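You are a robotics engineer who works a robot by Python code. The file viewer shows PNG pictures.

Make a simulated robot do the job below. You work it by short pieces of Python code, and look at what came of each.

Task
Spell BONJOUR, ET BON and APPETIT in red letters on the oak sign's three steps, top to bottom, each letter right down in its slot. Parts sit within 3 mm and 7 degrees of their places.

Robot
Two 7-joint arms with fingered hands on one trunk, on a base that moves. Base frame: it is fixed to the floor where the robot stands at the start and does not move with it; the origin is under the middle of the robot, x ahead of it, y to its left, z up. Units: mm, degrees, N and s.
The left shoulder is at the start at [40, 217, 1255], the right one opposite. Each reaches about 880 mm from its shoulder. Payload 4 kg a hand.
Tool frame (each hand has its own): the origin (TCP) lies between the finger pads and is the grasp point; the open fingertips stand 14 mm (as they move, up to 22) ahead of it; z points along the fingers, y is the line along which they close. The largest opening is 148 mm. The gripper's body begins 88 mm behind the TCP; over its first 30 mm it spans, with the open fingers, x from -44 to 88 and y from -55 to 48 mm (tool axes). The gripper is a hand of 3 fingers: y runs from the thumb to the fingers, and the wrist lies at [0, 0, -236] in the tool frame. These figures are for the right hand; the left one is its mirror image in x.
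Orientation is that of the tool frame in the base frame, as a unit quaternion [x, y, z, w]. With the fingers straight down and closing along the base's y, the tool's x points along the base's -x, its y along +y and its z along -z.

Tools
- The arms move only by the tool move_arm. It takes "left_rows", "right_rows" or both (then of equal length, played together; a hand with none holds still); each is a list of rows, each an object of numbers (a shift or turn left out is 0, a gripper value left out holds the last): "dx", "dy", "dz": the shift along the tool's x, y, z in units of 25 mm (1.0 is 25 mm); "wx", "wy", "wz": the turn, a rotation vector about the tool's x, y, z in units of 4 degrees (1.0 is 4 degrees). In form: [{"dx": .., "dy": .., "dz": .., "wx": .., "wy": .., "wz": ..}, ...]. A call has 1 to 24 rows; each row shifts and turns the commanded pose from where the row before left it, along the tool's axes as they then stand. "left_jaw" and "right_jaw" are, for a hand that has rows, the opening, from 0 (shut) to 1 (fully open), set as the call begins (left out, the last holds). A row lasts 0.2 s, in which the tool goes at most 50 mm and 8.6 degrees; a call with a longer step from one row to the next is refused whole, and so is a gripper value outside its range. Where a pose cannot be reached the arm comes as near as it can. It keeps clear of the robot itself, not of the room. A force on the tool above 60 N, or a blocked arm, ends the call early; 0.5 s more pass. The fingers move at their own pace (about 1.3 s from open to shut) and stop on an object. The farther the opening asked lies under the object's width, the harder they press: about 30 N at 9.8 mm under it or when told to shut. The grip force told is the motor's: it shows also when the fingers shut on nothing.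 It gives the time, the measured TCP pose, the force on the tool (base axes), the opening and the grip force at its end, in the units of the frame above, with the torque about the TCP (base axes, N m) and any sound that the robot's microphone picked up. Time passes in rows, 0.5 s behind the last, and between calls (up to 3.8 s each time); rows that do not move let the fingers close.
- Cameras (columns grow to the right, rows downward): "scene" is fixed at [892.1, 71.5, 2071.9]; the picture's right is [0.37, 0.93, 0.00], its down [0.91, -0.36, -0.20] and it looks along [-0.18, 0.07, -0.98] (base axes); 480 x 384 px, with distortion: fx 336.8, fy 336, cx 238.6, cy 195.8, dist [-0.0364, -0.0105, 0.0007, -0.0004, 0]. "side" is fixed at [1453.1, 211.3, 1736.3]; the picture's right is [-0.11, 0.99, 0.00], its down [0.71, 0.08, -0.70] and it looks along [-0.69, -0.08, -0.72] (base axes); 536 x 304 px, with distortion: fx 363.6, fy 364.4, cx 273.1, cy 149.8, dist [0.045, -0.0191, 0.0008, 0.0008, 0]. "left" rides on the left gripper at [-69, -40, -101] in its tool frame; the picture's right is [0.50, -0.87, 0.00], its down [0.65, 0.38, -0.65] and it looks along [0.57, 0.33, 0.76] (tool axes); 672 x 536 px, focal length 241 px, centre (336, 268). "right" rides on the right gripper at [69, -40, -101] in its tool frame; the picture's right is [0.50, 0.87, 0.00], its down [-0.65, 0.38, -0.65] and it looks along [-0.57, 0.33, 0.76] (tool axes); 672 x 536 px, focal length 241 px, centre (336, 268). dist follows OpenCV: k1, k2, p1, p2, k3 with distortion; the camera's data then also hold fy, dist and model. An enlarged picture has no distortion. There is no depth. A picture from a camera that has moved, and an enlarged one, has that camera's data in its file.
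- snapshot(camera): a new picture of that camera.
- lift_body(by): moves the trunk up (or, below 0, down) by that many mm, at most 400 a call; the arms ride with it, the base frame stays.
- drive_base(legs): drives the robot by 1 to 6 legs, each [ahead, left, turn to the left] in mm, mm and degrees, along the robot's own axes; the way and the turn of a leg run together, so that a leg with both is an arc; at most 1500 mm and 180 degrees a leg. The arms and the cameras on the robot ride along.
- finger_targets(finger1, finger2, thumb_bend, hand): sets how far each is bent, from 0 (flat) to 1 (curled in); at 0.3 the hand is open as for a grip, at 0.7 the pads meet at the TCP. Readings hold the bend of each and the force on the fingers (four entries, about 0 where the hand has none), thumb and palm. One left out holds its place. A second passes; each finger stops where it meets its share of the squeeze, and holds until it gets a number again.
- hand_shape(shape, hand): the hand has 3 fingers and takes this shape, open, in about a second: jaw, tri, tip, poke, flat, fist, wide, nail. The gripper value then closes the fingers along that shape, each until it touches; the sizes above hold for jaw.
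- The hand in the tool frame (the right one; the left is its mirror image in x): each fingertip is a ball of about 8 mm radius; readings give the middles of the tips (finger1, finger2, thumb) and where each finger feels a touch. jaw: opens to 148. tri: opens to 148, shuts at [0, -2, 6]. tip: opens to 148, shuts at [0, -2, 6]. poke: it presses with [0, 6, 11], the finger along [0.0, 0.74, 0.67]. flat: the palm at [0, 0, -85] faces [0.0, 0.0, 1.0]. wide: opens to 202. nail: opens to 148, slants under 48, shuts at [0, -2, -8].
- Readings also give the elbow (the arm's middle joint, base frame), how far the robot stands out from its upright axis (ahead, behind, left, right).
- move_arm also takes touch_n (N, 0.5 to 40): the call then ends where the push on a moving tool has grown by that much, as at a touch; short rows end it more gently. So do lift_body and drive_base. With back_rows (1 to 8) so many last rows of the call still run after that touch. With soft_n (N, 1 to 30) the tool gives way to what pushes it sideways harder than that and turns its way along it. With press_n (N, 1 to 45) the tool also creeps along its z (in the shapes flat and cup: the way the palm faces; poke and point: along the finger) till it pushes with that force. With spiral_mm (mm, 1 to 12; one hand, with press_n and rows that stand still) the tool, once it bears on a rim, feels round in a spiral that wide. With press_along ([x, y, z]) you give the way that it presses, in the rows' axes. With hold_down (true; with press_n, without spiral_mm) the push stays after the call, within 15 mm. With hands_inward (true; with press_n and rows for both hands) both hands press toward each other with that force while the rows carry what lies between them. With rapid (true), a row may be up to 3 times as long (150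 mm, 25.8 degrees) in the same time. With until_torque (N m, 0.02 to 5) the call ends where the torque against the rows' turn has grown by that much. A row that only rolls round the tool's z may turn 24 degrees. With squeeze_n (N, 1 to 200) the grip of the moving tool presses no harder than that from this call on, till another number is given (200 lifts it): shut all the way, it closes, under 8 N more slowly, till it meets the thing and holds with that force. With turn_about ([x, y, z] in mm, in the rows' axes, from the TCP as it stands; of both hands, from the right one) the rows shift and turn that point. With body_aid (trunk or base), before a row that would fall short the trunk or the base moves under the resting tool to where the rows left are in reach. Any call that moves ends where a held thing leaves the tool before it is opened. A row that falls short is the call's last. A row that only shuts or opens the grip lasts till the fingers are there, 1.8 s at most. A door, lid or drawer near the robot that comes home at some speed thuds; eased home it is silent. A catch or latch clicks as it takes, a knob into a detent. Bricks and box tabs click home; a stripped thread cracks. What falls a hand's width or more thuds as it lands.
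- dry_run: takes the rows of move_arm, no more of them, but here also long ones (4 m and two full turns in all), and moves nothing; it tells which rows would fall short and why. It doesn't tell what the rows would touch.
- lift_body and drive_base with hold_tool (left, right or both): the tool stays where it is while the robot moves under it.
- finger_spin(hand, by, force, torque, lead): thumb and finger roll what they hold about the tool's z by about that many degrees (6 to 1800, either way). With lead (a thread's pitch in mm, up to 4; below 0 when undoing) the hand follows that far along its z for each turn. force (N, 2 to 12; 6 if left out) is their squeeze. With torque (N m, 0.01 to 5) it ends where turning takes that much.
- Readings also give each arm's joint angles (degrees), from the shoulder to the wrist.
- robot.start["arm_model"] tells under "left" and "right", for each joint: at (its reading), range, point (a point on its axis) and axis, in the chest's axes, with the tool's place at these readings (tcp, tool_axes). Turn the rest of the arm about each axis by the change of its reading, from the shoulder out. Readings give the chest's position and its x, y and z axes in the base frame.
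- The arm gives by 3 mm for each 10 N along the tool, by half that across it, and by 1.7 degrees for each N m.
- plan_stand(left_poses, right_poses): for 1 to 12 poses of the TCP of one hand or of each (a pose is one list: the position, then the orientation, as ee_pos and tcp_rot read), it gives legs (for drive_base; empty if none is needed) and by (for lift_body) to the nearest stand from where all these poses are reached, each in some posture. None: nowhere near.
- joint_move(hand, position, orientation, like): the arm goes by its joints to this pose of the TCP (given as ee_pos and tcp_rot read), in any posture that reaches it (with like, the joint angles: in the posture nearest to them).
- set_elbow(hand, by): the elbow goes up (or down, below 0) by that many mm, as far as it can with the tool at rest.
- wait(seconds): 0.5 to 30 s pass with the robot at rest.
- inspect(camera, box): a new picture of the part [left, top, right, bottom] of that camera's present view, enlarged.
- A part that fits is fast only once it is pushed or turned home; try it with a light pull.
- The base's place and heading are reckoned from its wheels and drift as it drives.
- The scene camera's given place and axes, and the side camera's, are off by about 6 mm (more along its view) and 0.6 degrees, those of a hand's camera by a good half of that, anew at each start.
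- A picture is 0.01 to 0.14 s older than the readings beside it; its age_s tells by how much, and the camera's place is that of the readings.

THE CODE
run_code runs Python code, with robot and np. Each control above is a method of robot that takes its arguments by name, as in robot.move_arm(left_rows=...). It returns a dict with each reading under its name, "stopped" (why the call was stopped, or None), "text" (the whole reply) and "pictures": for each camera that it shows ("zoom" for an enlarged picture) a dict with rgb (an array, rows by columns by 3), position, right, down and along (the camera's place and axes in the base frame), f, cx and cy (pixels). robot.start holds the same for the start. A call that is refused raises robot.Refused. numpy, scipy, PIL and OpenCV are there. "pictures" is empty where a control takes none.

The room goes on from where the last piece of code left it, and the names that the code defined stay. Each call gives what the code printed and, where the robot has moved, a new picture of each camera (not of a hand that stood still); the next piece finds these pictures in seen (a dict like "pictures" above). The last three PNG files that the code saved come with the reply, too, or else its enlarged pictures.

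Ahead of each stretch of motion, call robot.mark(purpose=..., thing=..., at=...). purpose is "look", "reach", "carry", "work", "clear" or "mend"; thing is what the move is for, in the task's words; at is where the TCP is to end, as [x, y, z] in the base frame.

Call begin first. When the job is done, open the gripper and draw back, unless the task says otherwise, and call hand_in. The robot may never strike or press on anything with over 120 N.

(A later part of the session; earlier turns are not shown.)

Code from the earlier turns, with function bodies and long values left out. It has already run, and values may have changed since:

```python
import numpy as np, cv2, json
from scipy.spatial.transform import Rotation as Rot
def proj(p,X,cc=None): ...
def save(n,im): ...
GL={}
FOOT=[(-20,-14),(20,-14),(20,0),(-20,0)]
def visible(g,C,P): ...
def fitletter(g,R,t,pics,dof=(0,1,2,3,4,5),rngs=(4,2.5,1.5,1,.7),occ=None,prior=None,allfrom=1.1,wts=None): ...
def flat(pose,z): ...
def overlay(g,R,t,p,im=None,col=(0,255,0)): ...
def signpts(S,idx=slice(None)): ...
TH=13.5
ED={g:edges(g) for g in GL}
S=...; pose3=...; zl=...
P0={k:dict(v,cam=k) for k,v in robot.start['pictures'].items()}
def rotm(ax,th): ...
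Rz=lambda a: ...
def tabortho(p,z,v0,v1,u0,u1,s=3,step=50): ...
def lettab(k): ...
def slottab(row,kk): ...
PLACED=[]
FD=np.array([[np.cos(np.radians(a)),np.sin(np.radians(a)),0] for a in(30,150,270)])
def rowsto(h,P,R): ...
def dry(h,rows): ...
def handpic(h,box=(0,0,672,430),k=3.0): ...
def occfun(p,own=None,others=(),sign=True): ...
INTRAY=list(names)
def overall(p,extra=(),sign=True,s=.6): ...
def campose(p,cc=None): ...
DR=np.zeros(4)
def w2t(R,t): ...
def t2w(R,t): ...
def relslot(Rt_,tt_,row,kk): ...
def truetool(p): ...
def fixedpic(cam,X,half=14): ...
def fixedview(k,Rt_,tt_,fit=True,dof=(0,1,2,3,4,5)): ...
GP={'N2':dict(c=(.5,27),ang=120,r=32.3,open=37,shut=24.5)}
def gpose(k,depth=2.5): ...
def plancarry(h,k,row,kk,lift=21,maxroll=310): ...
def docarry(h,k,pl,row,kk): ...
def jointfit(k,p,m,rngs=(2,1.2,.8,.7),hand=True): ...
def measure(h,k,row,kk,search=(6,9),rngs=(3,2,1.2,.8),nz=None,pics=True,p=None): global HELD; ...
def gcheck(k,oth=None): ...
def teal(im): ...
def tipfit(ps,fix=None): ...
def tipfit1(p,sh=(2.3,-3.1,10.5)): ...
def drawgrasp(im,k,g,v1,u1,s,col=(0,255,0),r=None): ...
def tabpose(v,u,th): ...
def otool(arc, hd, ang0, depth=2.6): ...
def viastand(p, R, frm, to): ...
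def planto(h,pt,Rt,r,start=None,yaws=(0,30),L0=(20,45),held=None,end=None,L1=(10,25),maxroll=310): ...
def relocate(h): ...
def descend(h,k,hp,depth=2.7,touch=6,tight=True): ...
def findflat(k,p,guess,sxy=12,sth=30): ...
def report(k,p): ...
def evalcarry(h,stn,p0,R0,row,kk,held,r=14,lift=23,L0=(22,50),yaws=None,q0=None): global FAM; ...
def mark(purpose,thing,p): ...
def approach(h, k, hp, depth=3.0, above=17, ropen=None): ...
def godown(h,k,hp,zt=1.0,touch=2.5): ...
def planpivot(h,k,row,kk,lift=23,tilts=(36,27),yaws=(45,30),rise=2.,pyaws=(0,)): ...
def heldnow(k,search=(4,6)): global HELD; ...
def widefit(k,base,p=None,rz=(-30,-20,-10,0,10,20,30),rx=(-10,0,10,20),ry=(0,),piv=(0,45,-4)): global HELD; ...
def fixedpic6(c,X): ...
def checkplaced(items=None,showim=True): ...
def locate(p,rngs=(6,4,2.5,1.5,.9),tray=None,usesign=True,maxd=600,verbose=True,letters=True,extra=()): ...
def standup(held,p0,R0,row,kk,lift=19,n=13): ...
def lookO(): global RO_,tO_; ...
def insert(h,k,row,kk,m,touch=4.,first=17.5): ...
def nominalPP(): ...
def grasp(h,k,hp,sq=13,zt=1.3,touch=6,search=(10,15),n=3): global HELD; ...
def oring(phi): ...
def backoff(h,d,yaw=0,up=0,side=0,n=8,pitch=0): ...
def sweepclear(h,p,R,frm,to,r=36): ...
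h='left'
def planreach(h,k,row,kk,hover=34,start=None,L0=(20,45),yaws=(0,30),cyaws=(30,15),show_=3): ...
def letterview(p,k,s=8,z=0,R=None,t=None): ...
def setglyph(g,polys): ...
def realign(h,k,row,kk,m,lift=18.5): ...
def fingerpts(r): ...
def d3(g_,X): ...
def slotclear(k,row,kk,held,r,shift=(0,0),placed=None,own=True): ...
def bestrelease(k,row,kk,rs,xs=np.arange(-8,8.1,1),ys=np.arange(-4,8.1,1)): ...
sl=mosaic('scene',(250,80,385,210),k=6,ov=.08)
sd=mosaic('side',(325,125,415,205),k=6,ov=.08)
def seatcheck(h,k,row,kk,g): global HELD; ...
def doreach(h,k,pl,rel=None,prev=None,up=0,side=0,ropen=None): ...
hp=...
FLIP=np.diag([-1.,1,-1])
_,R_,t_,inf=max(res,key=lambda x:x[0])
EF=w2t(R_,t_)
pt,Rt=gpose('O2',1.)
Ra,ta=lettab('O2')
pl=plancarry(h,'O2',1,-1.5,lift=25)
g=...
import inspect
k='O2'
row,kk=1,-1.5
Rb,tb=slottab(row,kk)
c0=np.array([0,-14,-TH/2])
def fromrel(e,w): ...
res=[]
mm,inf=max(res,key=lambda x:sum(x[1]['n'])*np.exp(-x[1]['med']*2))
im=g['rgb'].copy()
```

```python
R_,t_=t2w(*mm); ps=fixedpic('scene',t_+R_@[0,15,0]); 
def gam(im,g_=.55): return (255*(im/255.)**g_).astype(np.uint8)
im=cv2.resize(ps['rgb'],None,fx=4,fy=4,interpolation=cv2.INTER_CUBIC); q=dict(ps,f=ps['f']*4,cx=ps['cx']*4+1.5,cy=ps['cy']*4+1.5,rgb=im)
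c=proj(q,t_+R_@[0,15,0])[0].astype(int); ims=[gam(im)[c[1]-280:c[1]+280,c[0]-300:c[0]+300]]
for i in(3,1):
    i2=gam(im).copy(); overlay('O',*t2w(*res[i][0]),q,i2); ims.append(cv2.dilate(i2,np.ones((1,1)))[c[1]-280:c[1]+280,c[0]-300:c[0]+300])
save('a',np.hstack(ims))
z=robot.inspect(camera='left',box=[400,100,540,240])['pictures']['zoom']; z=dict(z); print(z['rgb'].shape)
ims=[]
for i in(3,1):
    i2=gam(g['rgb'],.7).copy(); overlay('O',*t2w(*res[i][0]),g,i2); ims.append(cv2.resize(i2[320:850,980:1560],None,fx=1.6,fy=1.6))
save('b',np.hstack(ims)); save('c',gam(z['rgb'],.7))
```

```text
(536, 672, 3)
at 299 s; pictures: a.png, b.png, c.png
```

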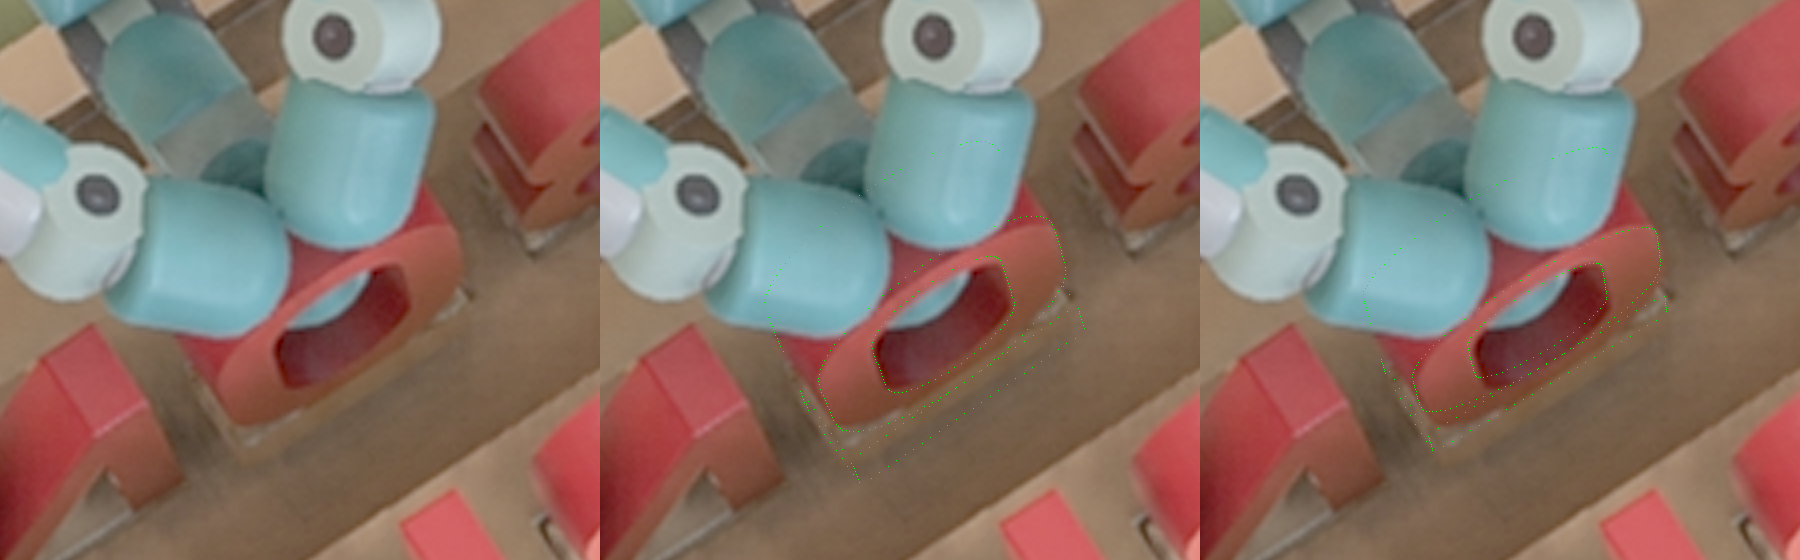

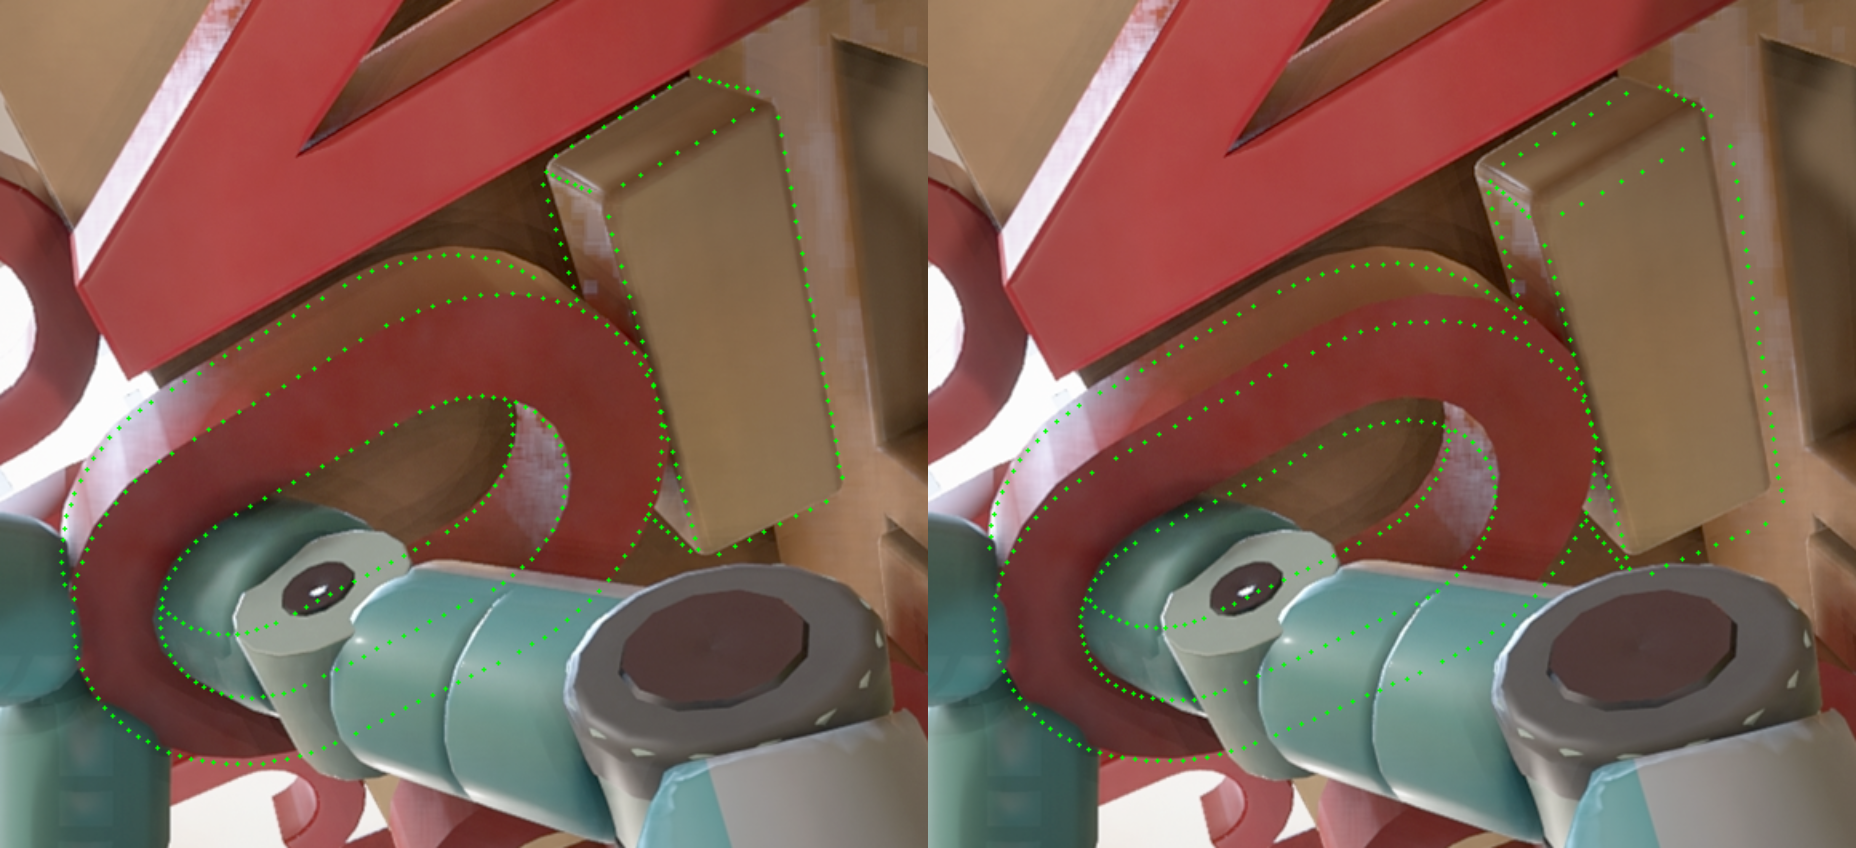

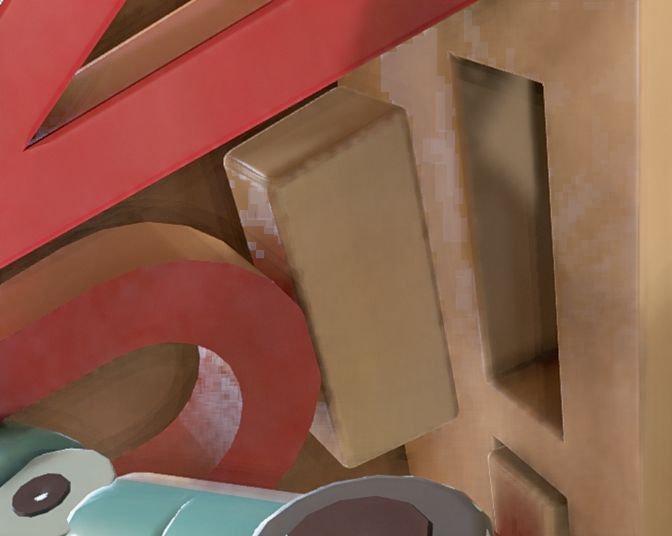

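```python
X=t_+R_@[0,15,0]; A=np.mean([fixedpic('scene',X)['rgb'].astype(float) for i in range(6)],0)
im=cv2.resize(A,None,fx=6,fy=6,interpolation=cv2.INTER_CUBIC); q=dict(ps,f=ps['f']*6,cx=ps['cx']*6+2.5,cy=ps['cy']*6+2.5)
c=proj(q,X)[0].astype(int); o_=c-[420,330]; cr=im[o_[1]:o_[1]+800,o_[0]:o_[0]+900]; lo=np.array([40,25,15]); cr=np.clip((cr-lo)*3.0,0,255).astype(np.uint8); q['rgb']=cr; q['cx']-=o_[0]; q['cy']-=o_[1]
i2=cr.copy()
for (k2,r2,kk2) in PLACED:
    if k2 in('B1','N1','U','O1'): 
        Rb_,tb_=slottab(r2,kk2); R2,t2=t2w(Rb_,tb_+[0,0,2]); P,D,K=ED[k2[0]]; C=(campose(q)[0]-t2)@R2
        for u in proj(q,P[visible(k2[0],C,P)]@R2.T+t2): cv2.circle(i2,(int(u[0]),int(u[1])),1,(0,255,255),-1)
P,D,K=ED['O']; C=(campose(q)[0]-t_)@R_
for u in proj(q,P[visible('O',C,P)]@R_.T+t_): cv2.circle(i2,(int(u[0]),int(u[1])),1,(0,255,0),-1)
save('a',np.hstack([cr,i2])); QS=q
print(proj(q,np.array([[20,-14,-13.5],[20,0,-13.5],[-20,0,-13.5],[-20,-14,-13.5]])@R_.T+t_))
im=g['rgb'].copy(); P,_=signpts(S); C,Rc=campose(g); P=P[(P-C)@Rc[:,2]>20]
for u in proj(g,P):
    if np.abs(u).max()<1e4: cv2.circle(im,(int(u[0]),int(u[1])),2,(0,255,255),-1)
save('b',cv2.resize(gam(im[150:950,1100:1900],.7),None,fx=1.3,fy=1.3))
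```

```text
[[360.21 636.32]
 [344.45 599.06]
 [684.41 365.88]
 [696.24 405.61]]
at 299 s; pictures: a.png, b.png
```

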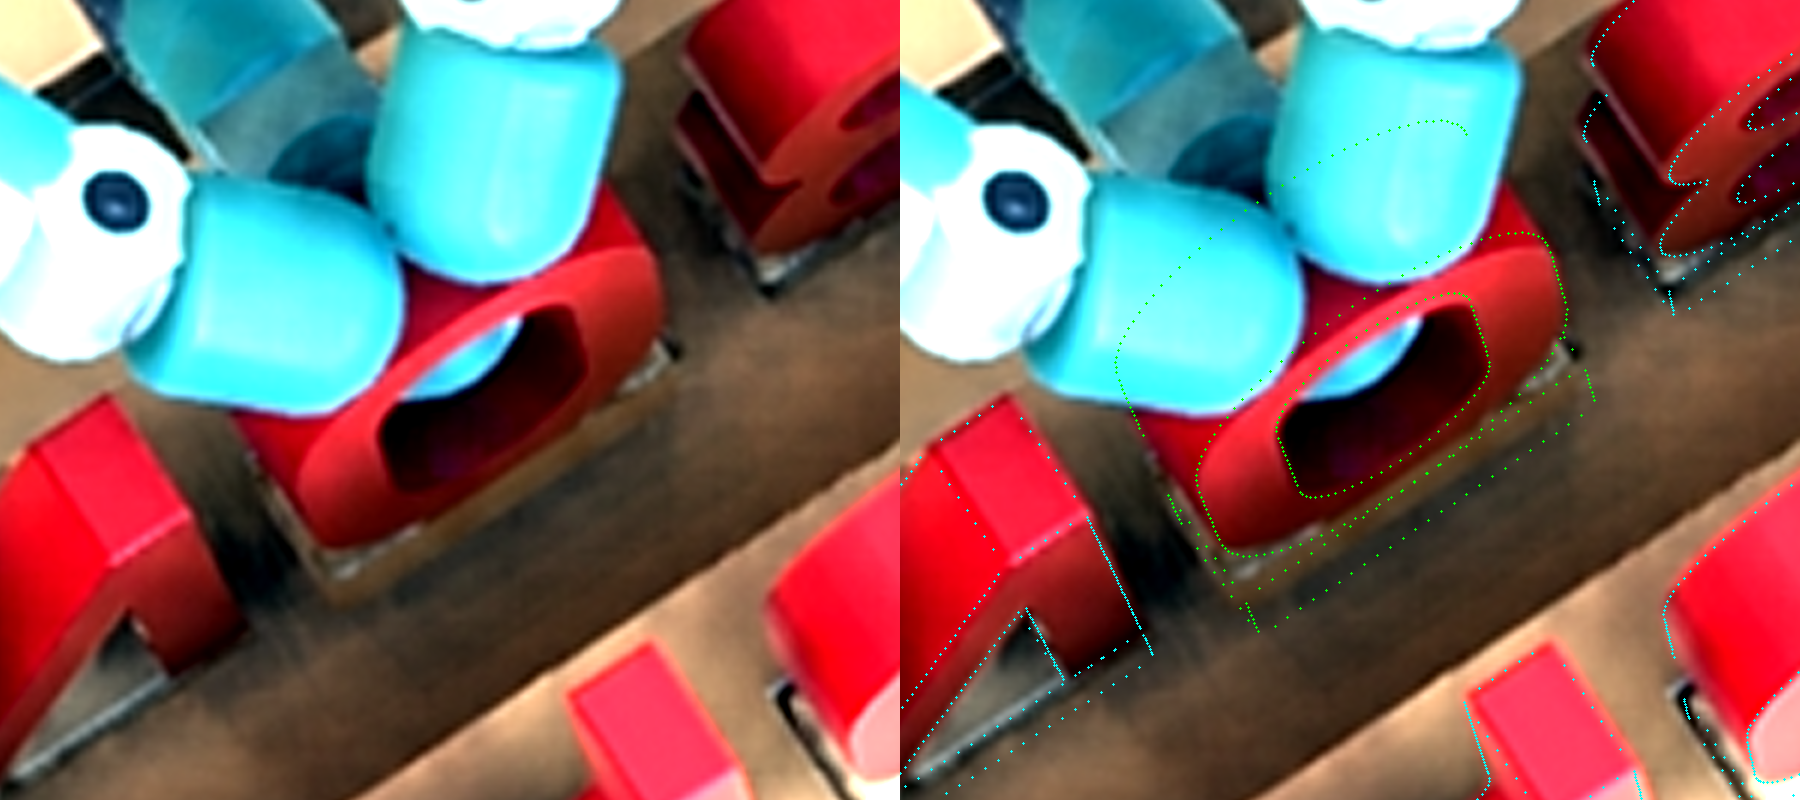

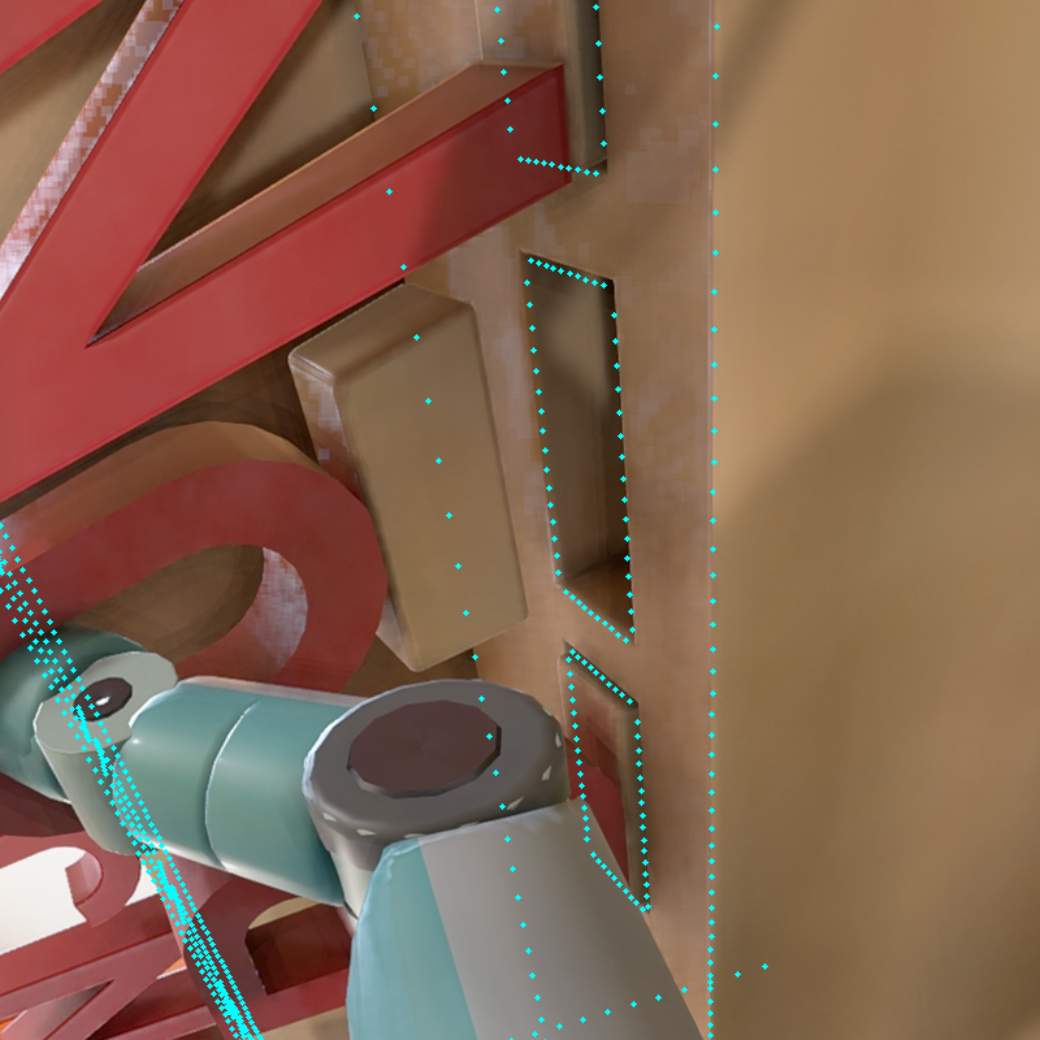

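```python
m=fromrel((5.4,-2.7,21.5),(-1.6,-2.0,.9)); tp,tR=truetool(g); HELD=(tR.T@m[0],tR.T@(m[1]-tp)); print('tcp in letter',(-HELD[0].T@HELD[1]).round(1))
r=insert(h,k,row,kk,m)
g=handpic(h,(0,0,672,536),3); g['dr']=DR.copy(); locate(g,(4,3,2,1.2,.8)); m=seatcheck(h,k,row,kk,g); save('b',overall(g,[(k[0],)+t2w(*m)],s=.55)[:730])
```

```text
tcp in letter [ 3.5 58.8 -1. ]
left t 301.8 stop None p [ 75.3 -78.4 958.6] z [ 1.   -0.   -0.05] F [0.6, -1.2, 3.4] gap 14.6 grip 13.8 ff [8.7, 9.4, 0.1, 0.0, 14.7, 0.1] 
   tips [[-7.9, 5.2, 4.1], [6.7, 5.4, 2.6], [0.4, -14.0, 5.0]] r [ 9.5  8.6 14. ] q [  50.   19.  -69.   86.   11. -128.  133.] elb [-125.  201.  981.]
    left_touch : [[-6.4, -0.2, 4.0], [7.0, 0.2, 4.5], [0.5, -9.1, 4.4]]
    left joints allow a turn about the tool's z of : [360.0, -80.0]
left to seat [-0.1  1.4  1.3]
locate [ 1.69  0.5   0.97 -0.15 -0.13 -0.03] med 0.141 [('B2', 46), ('N2', 16), ('J', 17), ('O3', 33), ('R', 131), ('U', 54), ('B1', 39), ('N1', 161), ('T2', 28)] 142
seat [-1.3 -0.8  2. ] [-0.3 -0.2 -1.6] [104, 25, 0] 0.06 tcp in letter [-0.2 60.3 -2.7]
at 302 s; pictures: scene, left, side, a.png, b.png
```

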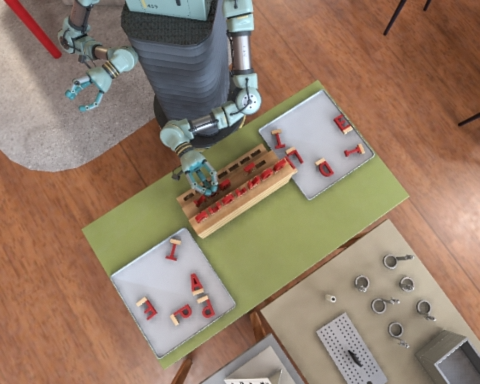

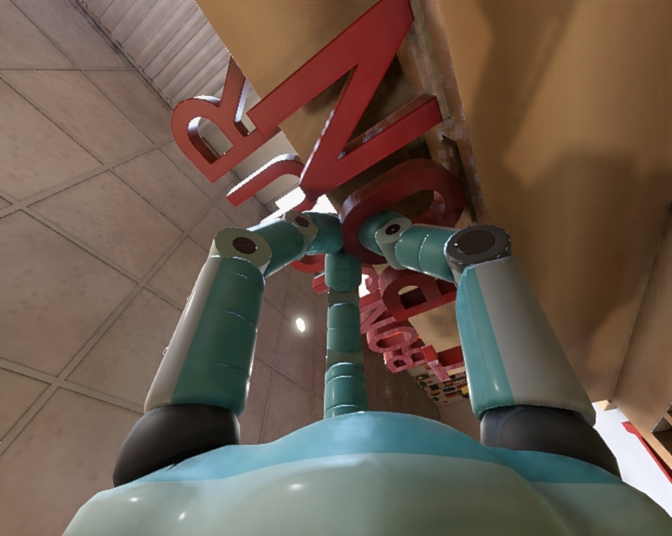

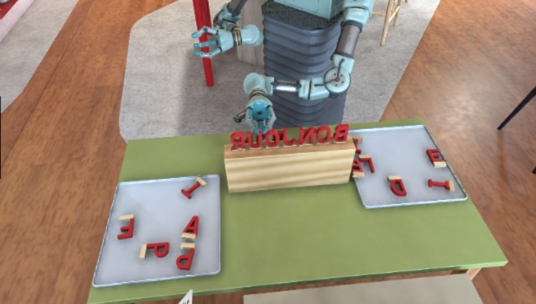

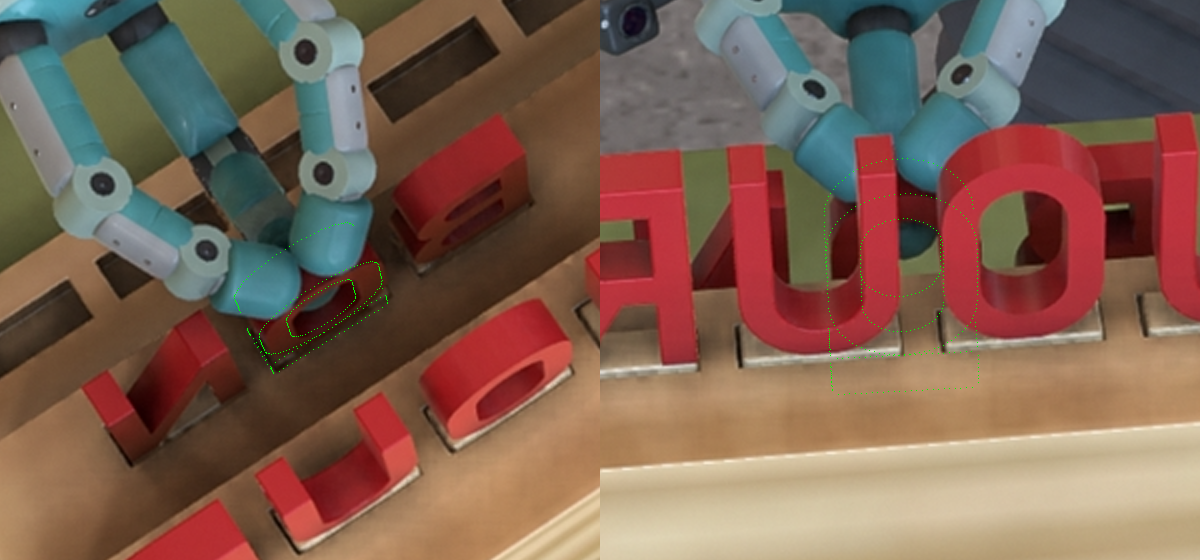

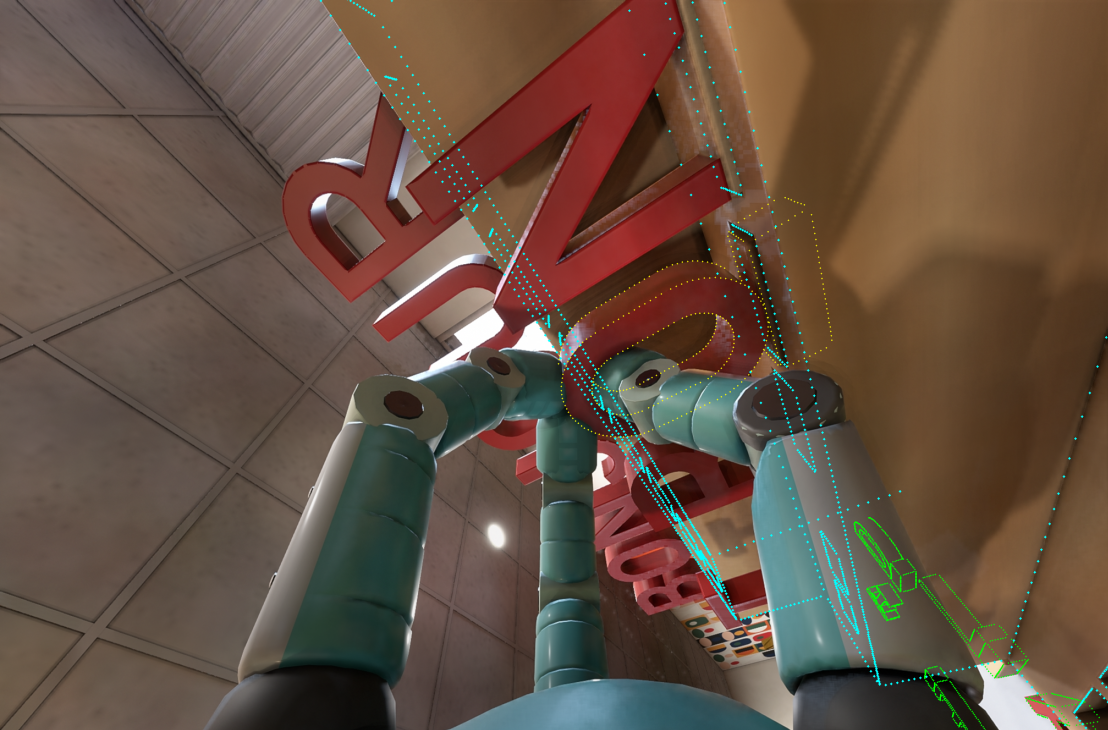

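```python
bestrelease(k,row,kk,(17.5,18.5))
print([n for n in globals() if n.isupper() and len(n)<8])
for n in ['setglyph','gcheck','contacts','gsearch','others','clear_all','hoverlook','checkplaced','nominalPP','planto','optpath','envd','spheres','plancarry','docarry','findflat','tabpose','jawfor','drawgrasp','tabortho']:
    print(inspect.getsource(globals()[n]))
print(EF)
```

```text
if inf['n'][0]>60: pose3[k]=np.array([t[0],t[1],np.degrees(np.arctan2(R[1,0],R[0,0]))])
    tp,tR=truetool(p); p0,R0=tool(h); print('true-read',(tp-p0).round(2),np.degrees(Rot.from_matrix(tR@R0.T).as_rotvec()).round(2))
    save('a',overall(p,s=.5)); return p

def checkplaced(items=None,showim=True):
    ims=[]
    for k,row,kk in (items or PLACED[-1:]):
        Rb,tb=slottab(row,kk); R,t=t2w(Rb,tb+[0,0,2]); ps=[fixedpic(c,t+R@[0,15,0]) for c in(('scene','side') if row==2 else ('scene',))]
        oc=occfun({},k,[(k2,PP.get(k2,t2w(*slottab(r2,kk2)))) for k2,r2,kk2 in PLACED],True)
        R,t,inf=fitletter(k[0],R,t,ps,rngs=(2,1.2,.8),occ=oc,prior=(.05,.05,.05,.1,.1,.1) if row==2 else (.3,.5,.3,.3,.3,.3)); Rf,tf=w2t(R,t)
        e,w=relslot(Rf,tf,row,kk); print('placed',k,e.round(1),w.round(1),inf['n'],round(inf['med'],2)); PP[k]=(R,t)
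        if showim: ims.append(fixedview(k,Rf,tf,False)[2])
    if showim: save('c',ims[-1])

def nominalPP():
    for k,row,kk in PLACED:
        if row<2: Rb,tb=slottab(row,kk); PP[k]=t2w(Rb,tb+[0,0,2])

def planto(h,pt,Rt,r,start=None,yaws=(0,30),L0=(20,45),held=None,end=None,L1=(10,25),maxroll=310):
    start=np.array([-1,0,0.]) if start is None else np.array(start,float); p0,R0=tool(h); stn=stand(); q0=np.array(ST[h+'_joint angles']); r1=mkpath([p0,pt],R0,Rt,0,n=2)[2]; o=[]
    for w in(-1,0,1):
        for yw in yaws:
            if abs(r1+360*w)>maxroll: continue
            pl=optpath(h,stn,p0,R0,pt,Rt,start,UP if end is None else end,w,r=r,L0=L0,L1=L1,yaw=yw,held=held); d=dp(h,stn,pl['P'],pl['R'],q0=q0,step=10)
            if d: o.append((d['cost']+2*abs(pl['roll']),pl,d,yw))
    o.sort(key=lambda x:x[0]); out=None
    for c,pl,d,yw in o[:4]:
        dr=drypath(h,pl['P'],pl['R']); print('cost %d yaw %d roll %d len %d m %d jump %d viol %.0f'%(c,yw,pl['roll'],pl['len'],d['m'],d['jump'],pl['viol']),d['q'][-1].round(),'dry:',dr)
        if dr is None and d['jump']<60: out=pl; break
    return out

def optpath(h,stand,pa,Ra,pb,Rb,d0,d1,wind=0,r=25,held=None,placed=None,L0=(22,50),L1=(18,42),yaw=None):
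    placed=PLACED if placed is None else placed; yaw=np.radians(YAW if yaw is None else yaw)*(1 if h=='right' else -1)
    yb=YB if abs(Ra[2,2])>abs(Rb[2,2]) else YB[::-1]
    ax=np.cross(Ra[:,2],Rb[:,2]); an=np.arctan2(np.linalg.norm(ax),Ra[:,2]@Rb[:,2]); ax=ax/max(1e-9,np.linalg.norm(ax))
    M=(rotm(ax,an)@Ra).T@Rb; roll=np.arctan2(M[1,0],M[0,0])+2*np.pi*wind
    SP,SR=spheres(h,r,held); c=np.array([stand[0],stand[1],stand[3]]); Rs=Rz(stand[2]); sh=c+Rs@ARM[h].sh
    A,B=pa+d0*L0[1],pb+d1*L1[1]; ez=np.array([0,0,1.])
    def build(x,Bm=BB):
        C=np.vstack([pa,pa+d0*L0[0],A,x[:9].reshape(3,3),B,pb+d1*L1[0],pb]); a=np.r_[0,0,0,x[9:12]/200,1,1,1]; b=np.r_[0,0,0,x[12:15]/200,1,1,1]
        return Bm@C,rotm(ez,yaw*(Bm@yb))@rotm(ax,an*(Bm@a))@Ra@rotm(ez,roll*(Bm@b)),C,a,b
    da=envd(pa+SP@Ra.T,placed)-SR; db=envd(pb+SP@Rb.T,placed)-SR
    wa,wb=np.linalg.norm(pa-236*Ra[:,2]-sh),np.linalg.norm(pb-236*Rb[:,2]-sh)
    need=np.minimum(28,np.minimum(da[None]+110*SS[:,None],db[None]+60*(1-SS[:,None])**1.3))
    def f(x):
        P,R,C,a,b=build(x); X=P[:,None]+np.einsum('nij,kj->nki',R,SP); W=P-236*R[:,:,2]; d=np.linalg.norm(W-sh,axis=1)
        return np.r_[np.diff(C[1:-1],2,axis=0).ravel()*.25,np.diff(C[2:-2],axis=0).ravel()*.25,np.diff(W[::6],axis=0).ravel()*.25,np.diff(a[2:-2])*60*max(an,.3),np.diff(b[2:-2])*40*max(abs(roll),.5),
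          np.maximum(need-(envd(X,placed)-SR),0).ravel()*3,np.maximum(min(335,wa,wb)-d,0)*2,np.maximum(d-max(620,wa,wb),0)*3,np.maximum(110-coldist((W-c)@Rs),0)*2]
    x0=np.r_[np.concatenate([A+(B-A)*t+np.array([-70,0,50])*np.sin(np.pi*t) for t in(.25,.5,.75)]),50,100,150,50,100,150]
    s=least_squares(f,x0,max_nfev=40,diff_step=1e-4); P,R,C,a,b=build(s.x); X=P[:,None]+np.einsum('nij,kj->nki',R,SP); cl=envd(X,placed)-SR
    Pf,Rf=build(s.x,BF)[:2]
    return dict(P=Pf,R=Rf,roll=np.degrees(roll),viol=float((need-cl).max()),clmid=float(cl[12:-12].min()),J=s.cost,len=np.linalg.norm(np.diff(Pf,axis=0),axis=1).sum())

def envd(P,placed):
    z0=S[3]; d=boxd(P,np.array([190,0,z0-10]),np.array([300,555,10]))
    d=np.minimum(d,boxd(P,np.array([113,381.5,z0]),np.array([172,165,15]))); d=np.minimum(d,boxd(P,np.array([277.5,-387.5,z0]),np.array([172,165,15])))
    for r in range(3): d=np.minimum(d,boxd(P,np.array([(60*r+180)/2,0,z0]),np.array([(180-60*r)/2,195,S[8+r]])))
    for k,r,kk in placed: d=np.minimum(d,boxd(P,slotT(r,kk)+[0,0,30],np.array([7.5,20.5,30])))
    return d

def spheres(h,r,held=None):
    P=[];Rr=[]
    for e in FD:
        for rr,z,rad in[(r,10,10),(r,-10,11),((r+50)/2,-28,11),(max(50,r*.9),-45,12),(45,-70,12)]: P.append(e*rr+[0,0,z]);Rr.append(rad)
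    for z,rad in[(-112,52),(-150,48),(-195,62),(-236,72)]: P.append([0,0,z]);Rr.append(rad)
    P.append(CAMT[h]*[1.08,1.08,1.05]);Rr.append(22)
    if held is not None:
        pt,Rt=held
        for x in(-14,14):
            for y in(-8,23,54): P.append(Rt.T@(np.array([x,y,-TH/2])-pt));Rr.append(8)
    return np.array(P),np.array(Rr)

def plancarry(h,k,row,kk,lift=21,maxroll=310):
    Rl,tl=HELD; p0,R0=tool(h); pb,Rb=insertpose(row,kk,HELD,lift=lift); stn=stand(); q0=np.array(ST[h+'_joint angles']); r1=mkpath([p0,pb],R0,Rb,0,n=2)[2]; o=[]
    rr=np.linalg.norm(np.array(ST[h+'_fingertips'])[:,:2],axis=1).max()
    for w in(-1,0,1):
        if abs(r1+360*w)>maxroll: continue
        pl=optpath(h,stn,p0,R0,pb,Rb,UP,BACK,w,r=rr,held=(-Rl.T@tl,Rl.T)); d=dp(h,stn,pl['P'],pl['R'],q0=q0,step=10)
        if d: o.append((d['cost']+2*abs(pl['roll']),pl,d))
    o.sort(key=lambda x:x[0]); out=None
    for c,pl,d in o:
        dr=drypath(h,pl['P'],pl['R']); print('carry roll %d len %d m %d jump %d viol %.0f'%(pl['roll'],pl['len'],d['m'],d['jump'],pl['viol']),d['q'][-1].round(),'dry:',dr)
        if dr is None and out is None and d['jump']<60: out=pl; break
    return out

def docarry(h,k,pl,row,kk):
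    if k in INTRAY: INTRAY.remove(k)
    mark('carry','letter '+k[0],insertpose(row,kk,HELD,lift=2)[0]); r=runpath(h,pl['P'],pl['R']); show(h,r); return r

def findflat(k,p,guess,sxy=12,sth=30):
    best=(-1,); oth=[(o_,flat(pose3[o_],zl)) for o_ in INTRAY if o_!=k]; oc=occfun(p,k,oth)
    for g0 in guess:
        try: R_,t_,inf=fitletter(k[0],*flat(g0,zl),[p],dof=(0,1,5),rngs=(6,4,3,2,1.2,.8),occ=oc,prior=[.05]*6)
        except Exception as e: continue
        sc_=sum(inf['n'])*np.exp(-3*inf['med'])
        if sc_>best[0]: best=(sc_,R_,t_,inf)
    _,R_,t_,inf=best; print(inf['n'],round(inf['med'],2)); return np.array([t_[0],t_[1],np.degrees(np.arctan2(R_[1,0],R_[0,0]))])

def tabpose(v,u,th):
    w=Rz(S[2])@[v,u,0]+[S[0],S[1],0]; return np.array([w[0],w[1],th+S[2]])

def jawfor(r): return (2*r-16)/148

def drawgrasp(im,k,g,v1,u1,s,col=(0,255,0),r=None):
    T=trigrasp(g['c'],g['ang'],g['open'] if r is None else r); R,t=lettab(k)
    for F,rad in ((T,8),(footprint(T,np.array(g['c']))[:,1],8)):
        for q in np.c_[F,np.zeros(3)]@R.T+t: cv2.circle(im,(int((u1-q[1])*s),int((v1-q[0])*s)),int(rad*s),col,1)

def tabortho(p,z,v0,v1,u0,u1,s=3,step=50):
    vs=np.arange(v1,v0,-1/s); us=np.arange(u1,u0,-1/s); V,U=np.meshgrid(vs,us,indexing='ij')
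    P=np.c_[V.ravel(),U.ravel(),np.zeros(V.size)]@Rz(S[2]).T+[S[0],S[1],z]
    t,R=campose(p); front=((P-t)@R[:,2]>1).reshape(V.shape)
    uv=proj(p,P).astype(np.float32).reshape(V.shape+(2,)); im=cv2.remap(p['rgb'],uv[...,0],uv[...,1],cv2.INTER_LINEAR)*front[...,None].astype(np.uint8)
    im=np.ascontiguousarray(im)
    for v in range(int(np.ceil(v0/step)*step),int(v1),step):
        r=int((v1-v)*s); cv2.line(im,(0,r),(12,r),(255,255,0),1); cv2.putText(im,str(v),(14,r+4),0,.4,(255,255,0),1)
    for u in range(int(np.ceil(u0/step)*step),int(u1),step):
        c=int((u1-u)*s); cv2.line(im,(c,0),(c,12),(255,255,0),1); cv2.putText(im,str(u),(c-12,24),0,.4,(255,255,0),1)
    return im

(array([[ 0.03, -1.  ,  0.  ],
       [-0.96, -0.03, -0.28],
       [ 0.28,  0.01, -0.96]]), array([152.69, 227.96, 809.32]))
at 302 s; pictures: none, as the robot has not moved
```

```python
bestrelease(k,row,kk,(17.5,18.5))
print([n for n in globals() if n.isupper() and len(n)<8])
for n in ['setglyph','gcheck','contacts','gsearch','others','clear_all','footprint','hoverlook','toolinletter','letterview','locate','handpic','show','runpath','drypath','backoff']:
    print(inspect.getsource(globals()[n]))
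```

```text
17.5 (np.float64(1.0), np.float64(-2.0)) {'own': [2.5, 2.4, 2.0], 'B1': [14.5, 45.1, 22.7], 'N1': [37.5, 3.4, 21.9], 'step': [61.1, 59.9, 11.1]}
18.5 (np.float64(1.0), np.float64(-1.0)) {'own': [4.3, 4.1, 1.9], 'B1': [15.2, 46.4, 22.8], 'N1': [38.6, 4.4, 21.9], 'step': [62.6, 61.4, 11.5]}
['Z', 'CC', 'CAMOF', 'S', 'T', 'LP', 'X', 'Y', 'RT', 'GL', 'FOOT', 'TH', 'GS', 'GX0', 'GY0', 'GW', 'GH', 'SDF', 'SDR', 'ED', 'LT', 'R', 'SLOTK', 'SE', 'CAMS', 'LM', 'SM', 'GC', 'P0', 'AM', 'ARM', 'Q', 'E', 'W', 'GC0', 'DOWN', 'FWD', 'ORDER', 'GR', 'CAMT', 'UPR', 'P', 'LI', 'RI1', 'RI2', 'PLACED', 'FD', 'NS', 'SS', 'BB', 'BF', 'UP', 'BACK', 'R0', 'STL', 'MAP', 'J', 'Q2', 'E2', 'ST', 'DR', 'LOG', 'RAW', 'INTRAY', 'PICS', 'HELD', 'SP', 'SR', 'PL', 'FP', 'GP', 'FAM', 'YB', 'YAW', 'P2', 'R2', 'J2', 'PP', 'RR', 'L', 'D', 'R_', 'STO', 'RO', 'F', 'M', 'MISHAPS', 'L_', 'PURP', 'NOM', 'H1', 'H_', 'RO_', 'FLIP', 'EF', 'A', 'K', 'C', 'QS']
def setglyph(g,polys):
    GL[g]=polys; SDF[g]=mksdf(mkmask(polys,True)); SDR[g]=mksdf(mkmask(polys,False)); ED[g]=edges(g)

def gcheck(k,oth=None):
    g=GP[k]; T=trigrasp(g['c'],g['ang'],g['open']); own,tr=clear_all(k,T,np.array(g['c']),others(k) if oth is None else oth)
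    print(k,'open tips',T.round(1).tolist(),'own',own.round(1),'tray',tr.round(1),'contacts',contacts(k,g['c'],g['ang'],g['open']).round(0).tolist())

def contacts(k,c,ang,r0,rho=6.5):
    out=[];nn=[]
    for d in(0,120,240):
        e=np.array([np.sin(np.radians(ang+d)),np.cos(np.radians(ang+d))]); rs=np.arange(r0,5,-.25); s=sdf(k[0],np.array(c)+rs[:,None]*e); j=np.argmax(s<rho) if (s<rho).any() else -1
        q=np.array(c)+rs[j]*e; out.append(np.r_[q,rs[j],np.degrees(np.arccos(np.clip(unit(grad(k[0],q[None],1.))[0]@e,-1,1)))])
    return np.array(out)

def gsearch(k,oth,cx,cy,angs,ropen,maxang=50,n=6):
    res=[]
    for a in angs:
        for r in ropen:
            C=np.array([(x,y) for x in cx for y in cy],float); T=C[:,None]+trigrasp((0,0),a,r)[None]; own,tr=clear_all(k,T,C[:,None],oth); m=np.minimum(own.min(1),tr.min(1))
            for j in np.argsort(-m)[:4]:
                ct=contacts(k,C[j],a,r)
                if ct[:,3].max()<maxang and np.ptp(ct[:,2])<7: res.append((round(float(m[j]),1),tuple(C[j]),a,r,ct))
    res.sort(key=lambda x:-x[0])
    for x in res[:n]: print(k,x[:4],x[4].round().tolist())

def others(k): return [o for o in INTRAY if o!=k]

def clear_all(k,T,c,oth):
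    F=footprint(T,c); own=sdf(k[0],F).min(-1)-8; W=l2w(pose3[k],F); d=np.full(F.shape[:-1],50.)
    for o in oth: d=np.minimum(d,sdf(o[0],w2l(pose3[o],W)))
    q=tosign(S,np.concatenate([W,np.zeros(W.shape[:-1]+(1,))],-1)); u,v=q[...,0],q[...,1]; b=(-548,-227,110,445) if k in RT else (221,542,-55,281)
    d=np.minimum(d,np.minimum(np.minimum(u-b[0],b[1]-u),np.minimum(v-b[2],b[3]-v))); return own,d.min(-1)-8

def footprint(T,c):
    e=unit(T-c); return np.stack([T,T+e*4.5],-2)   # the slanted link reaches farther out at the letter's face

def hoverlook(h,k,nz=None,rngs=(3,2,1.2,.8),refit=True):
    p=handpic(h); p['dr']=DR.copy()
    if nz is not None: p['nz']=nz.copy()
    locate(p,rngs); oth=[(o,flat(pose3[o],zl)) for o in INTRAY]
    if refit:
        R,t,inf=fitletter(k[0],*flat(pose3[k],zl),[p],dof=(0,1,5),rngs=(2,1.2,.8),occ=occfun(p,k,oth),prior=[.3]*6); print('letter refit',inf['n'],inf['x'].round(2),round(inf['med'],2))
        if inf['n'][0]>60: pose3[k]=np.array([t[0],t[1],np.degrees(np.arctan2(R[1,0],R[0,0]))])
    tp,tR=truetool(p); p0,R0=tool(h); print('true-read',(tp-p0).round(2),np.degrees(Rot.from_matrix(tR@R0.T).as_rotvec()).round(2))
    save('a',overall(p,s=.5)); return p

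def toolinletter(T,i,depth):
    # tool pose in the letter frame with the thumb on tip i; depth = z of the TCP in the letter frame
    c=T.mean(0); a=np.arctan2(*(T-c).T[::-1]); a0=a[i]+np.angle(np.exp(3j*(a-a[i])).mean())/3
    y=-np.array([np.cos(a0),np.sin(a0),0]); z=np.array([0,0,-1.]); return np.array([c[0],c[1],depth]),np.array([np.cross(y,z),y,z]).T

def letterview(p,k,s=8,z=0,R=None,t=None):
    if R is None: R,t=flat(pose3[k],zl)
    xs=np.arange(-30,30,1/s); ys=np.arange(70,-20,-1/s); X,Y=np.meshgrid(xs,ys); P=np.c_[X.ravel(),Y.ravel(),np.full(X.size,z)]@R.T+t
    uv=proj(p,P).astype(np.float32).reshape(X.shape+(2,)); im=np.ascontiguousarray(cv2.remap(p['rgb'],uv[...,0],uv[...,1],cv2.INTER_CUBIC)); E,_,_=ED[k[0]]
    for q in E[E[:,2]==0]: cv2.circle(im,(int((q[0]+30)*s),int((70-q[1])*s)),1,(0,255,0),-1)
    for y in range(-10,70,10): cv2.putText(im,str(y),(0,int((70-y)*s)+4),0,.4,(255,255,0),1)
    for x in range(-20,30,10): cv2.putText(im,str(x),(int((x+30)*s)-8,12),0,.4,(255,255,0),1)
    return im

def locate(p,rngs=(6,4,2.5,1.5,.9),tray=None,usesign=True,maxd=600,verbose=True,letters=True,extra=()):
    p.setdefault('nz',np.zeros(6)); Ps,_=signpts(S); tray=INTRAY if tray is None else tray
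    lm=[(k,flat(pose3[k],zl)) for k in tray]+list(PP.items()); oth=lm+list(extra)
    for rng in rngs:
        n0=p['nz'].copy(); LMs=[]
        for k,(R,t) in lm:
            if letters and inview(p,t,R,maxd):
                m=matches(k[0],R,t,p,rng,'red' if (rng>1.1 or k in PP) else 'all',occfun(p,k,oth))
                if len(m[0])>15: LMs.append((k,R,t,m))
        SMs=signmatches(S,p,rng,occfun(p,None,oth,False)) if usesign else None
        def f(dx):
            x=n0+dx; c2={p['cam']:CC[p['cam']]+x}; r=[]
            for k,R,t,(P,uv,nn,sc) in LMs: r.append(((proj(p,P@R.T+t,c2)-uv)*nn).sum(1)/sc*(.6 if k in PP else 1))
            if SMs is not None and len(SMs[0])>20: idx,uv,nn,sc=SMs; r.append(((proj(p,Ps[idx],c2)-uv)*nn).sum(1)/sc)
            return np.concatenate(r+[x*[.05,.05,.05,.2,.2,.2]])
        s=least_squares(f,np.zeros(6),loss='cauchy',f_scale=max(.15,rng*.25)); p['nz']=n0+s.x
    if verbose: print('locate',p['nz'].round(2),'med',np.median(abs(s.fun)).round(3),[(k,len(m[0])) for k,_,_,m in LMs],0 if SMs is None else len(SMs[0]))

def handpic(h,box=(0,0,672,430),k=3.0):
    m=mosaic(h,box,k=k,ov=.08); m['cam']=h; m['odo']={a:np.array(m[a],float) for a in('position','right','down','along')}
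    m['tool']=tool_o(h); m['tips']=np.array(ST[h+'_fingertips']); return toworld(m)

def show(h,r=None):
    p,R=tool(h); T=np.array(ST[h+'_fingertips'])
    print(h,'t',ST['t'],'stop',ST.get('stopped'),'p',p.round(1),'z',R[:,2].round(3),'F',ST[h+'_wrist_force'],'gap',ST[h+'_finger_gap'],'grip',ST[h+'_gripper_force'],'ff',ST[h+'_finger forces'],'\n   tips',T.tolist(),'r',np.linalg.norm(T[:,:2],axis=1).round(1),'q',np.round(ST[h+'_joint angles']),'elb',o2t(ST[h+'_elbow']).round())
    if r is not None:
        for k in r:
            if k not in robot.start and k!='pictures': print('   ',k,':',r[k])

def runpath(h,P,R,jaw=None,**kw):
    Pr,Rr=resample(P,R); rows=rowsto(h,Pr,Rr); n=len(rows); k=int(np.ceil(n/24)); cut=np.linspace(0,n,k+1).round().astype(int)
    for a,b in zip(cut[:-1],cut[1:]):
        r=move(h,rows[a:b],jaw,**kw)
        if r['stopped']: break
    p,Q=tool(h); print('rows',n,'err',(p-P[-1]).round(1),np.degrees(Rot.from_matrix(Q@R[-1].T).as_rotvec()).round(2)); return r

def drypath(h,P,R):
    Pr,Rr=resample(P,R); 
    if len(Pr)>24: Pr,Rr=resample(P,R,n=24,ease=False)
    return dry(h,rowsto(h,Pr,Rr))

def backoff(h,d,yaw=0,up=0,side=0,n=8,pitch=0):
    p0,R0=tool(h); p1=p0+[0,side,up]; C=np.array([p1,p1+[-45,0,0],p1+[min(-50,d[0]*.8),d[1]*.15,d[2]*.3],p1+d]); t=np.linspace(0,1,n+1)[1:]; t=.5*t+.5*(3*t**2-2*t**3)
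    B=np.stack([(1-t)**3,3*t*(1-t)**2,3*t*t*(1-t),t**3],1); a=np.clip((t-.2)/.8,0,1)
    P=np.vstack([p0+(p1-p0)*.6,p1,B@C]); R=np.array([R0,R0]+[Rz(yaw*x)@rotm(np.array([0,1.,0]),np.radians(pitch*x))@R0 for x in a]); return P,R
at 302 s; pictures: none, as the robot has not moved
```

```python
print(GL['E'],FOOT,TH,FD,FLIP,INTRAY)
Rw,tw=t2w(*EF); X=tw+Rw@[0,25,0]; pss=[fixedpic(c,X) for c in('scene','side')]
Rn,tn,inf=fitletter('E',Rw,tw,pss,rngs=(2,1.2,.8),prior=(.05,.05,.05,.1,.1,.1)); print(inf,w2t(Rn,tn))
X2=Rz(S[2])@[170,265,0]+[S[0],S[1],812]
def zoomat(cam,X,w=110):
    u=proj(P0[cam],X)[0]; H,W=P0[cam]['rgb'].shape[:2]; bw=w; bh=w*H/W; x=int(np.clip(u[0]-bw/2,0,W-bw-1)); y=int(np.clip(u[1]-bh/2,0,H-bh-1))
    p=dict(robot.inspect(camera=cam,box=[x,y,x+int(bw),y+int(bh)])['pictures']['zoom']); p['cam']=cam; return p
pz=zoomat('scene',X2,110); im=tabortho(pz,816,20,300,170,400,s=3,step=20)
pz2=zoomat('side',X2,100); im2=tabortho(pz2,816,20,300,170,400,s=3,step=20)
save('a',np.hstack([im,im2])); save('b',fixedview('E',*EF,False)[2])
for k_ in INTRAY: print(k_,lettab(k_)[1].round(1),round((pose3[k_][2]-S[2]+90)%360,1))
```

```text
[[(-20, 0), (19.3, 0), (19.3, 9), (-11, 9), (-11, 26.5), (13.2, 26.5), (13.2, 35.5), (-11, 35.5), (-11, 51), (19.3, 51), (19.3, 60), (-20, 60)]] [(-20, -14), (20, -14), (20, 0), (-20, 0)] 13.5 [[ 0.87  0.5   0.  ]
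 [-0.87  0.5   0.  ]
 [-0.   -1.    0.  ]] [[-1.  0.  0.]
 [ 0.  1.  0.]
 [ 0.  0. -1.]] ['P1', 'A', 'P2', 'F', 'T1', 'I', 'D', 'L', 'E2', 'T3']
{'n': [111, 169], 'med': 0.11825054740041793, 'x': array([-0.35, -0.29,  0.21, -0.89,  0.65, -0.73])} (array([[ 0.04, -1.  , -0.01],
       [-0.95, -0.03, -0.29],
       [ 0.29,  0.03, -0.96]]), array([152.86, 228.41, 808.49]))
P1 [ 368.8 -314.1  816.8] 349.5
A [ 324.1 -310.2  816.8] 164.4
P2 [ 365.6 -426.8  816.8] 89.9
F [ 254.4 -498.3  816.8] 4.2
T1 [ 138.  -289.2  816.8] 312.5
I [229.7 507.2 816.8] 253.9
D [191.1 345.2 816.8] 357.6
L [ 89.7 275.7 816.8] 355.6
E2 [132.8 517.6 816.8] 178.1
T3 [ -5.4 273.3 816.8] 338.6
at 302 s; pictures: a.png, b.png
```

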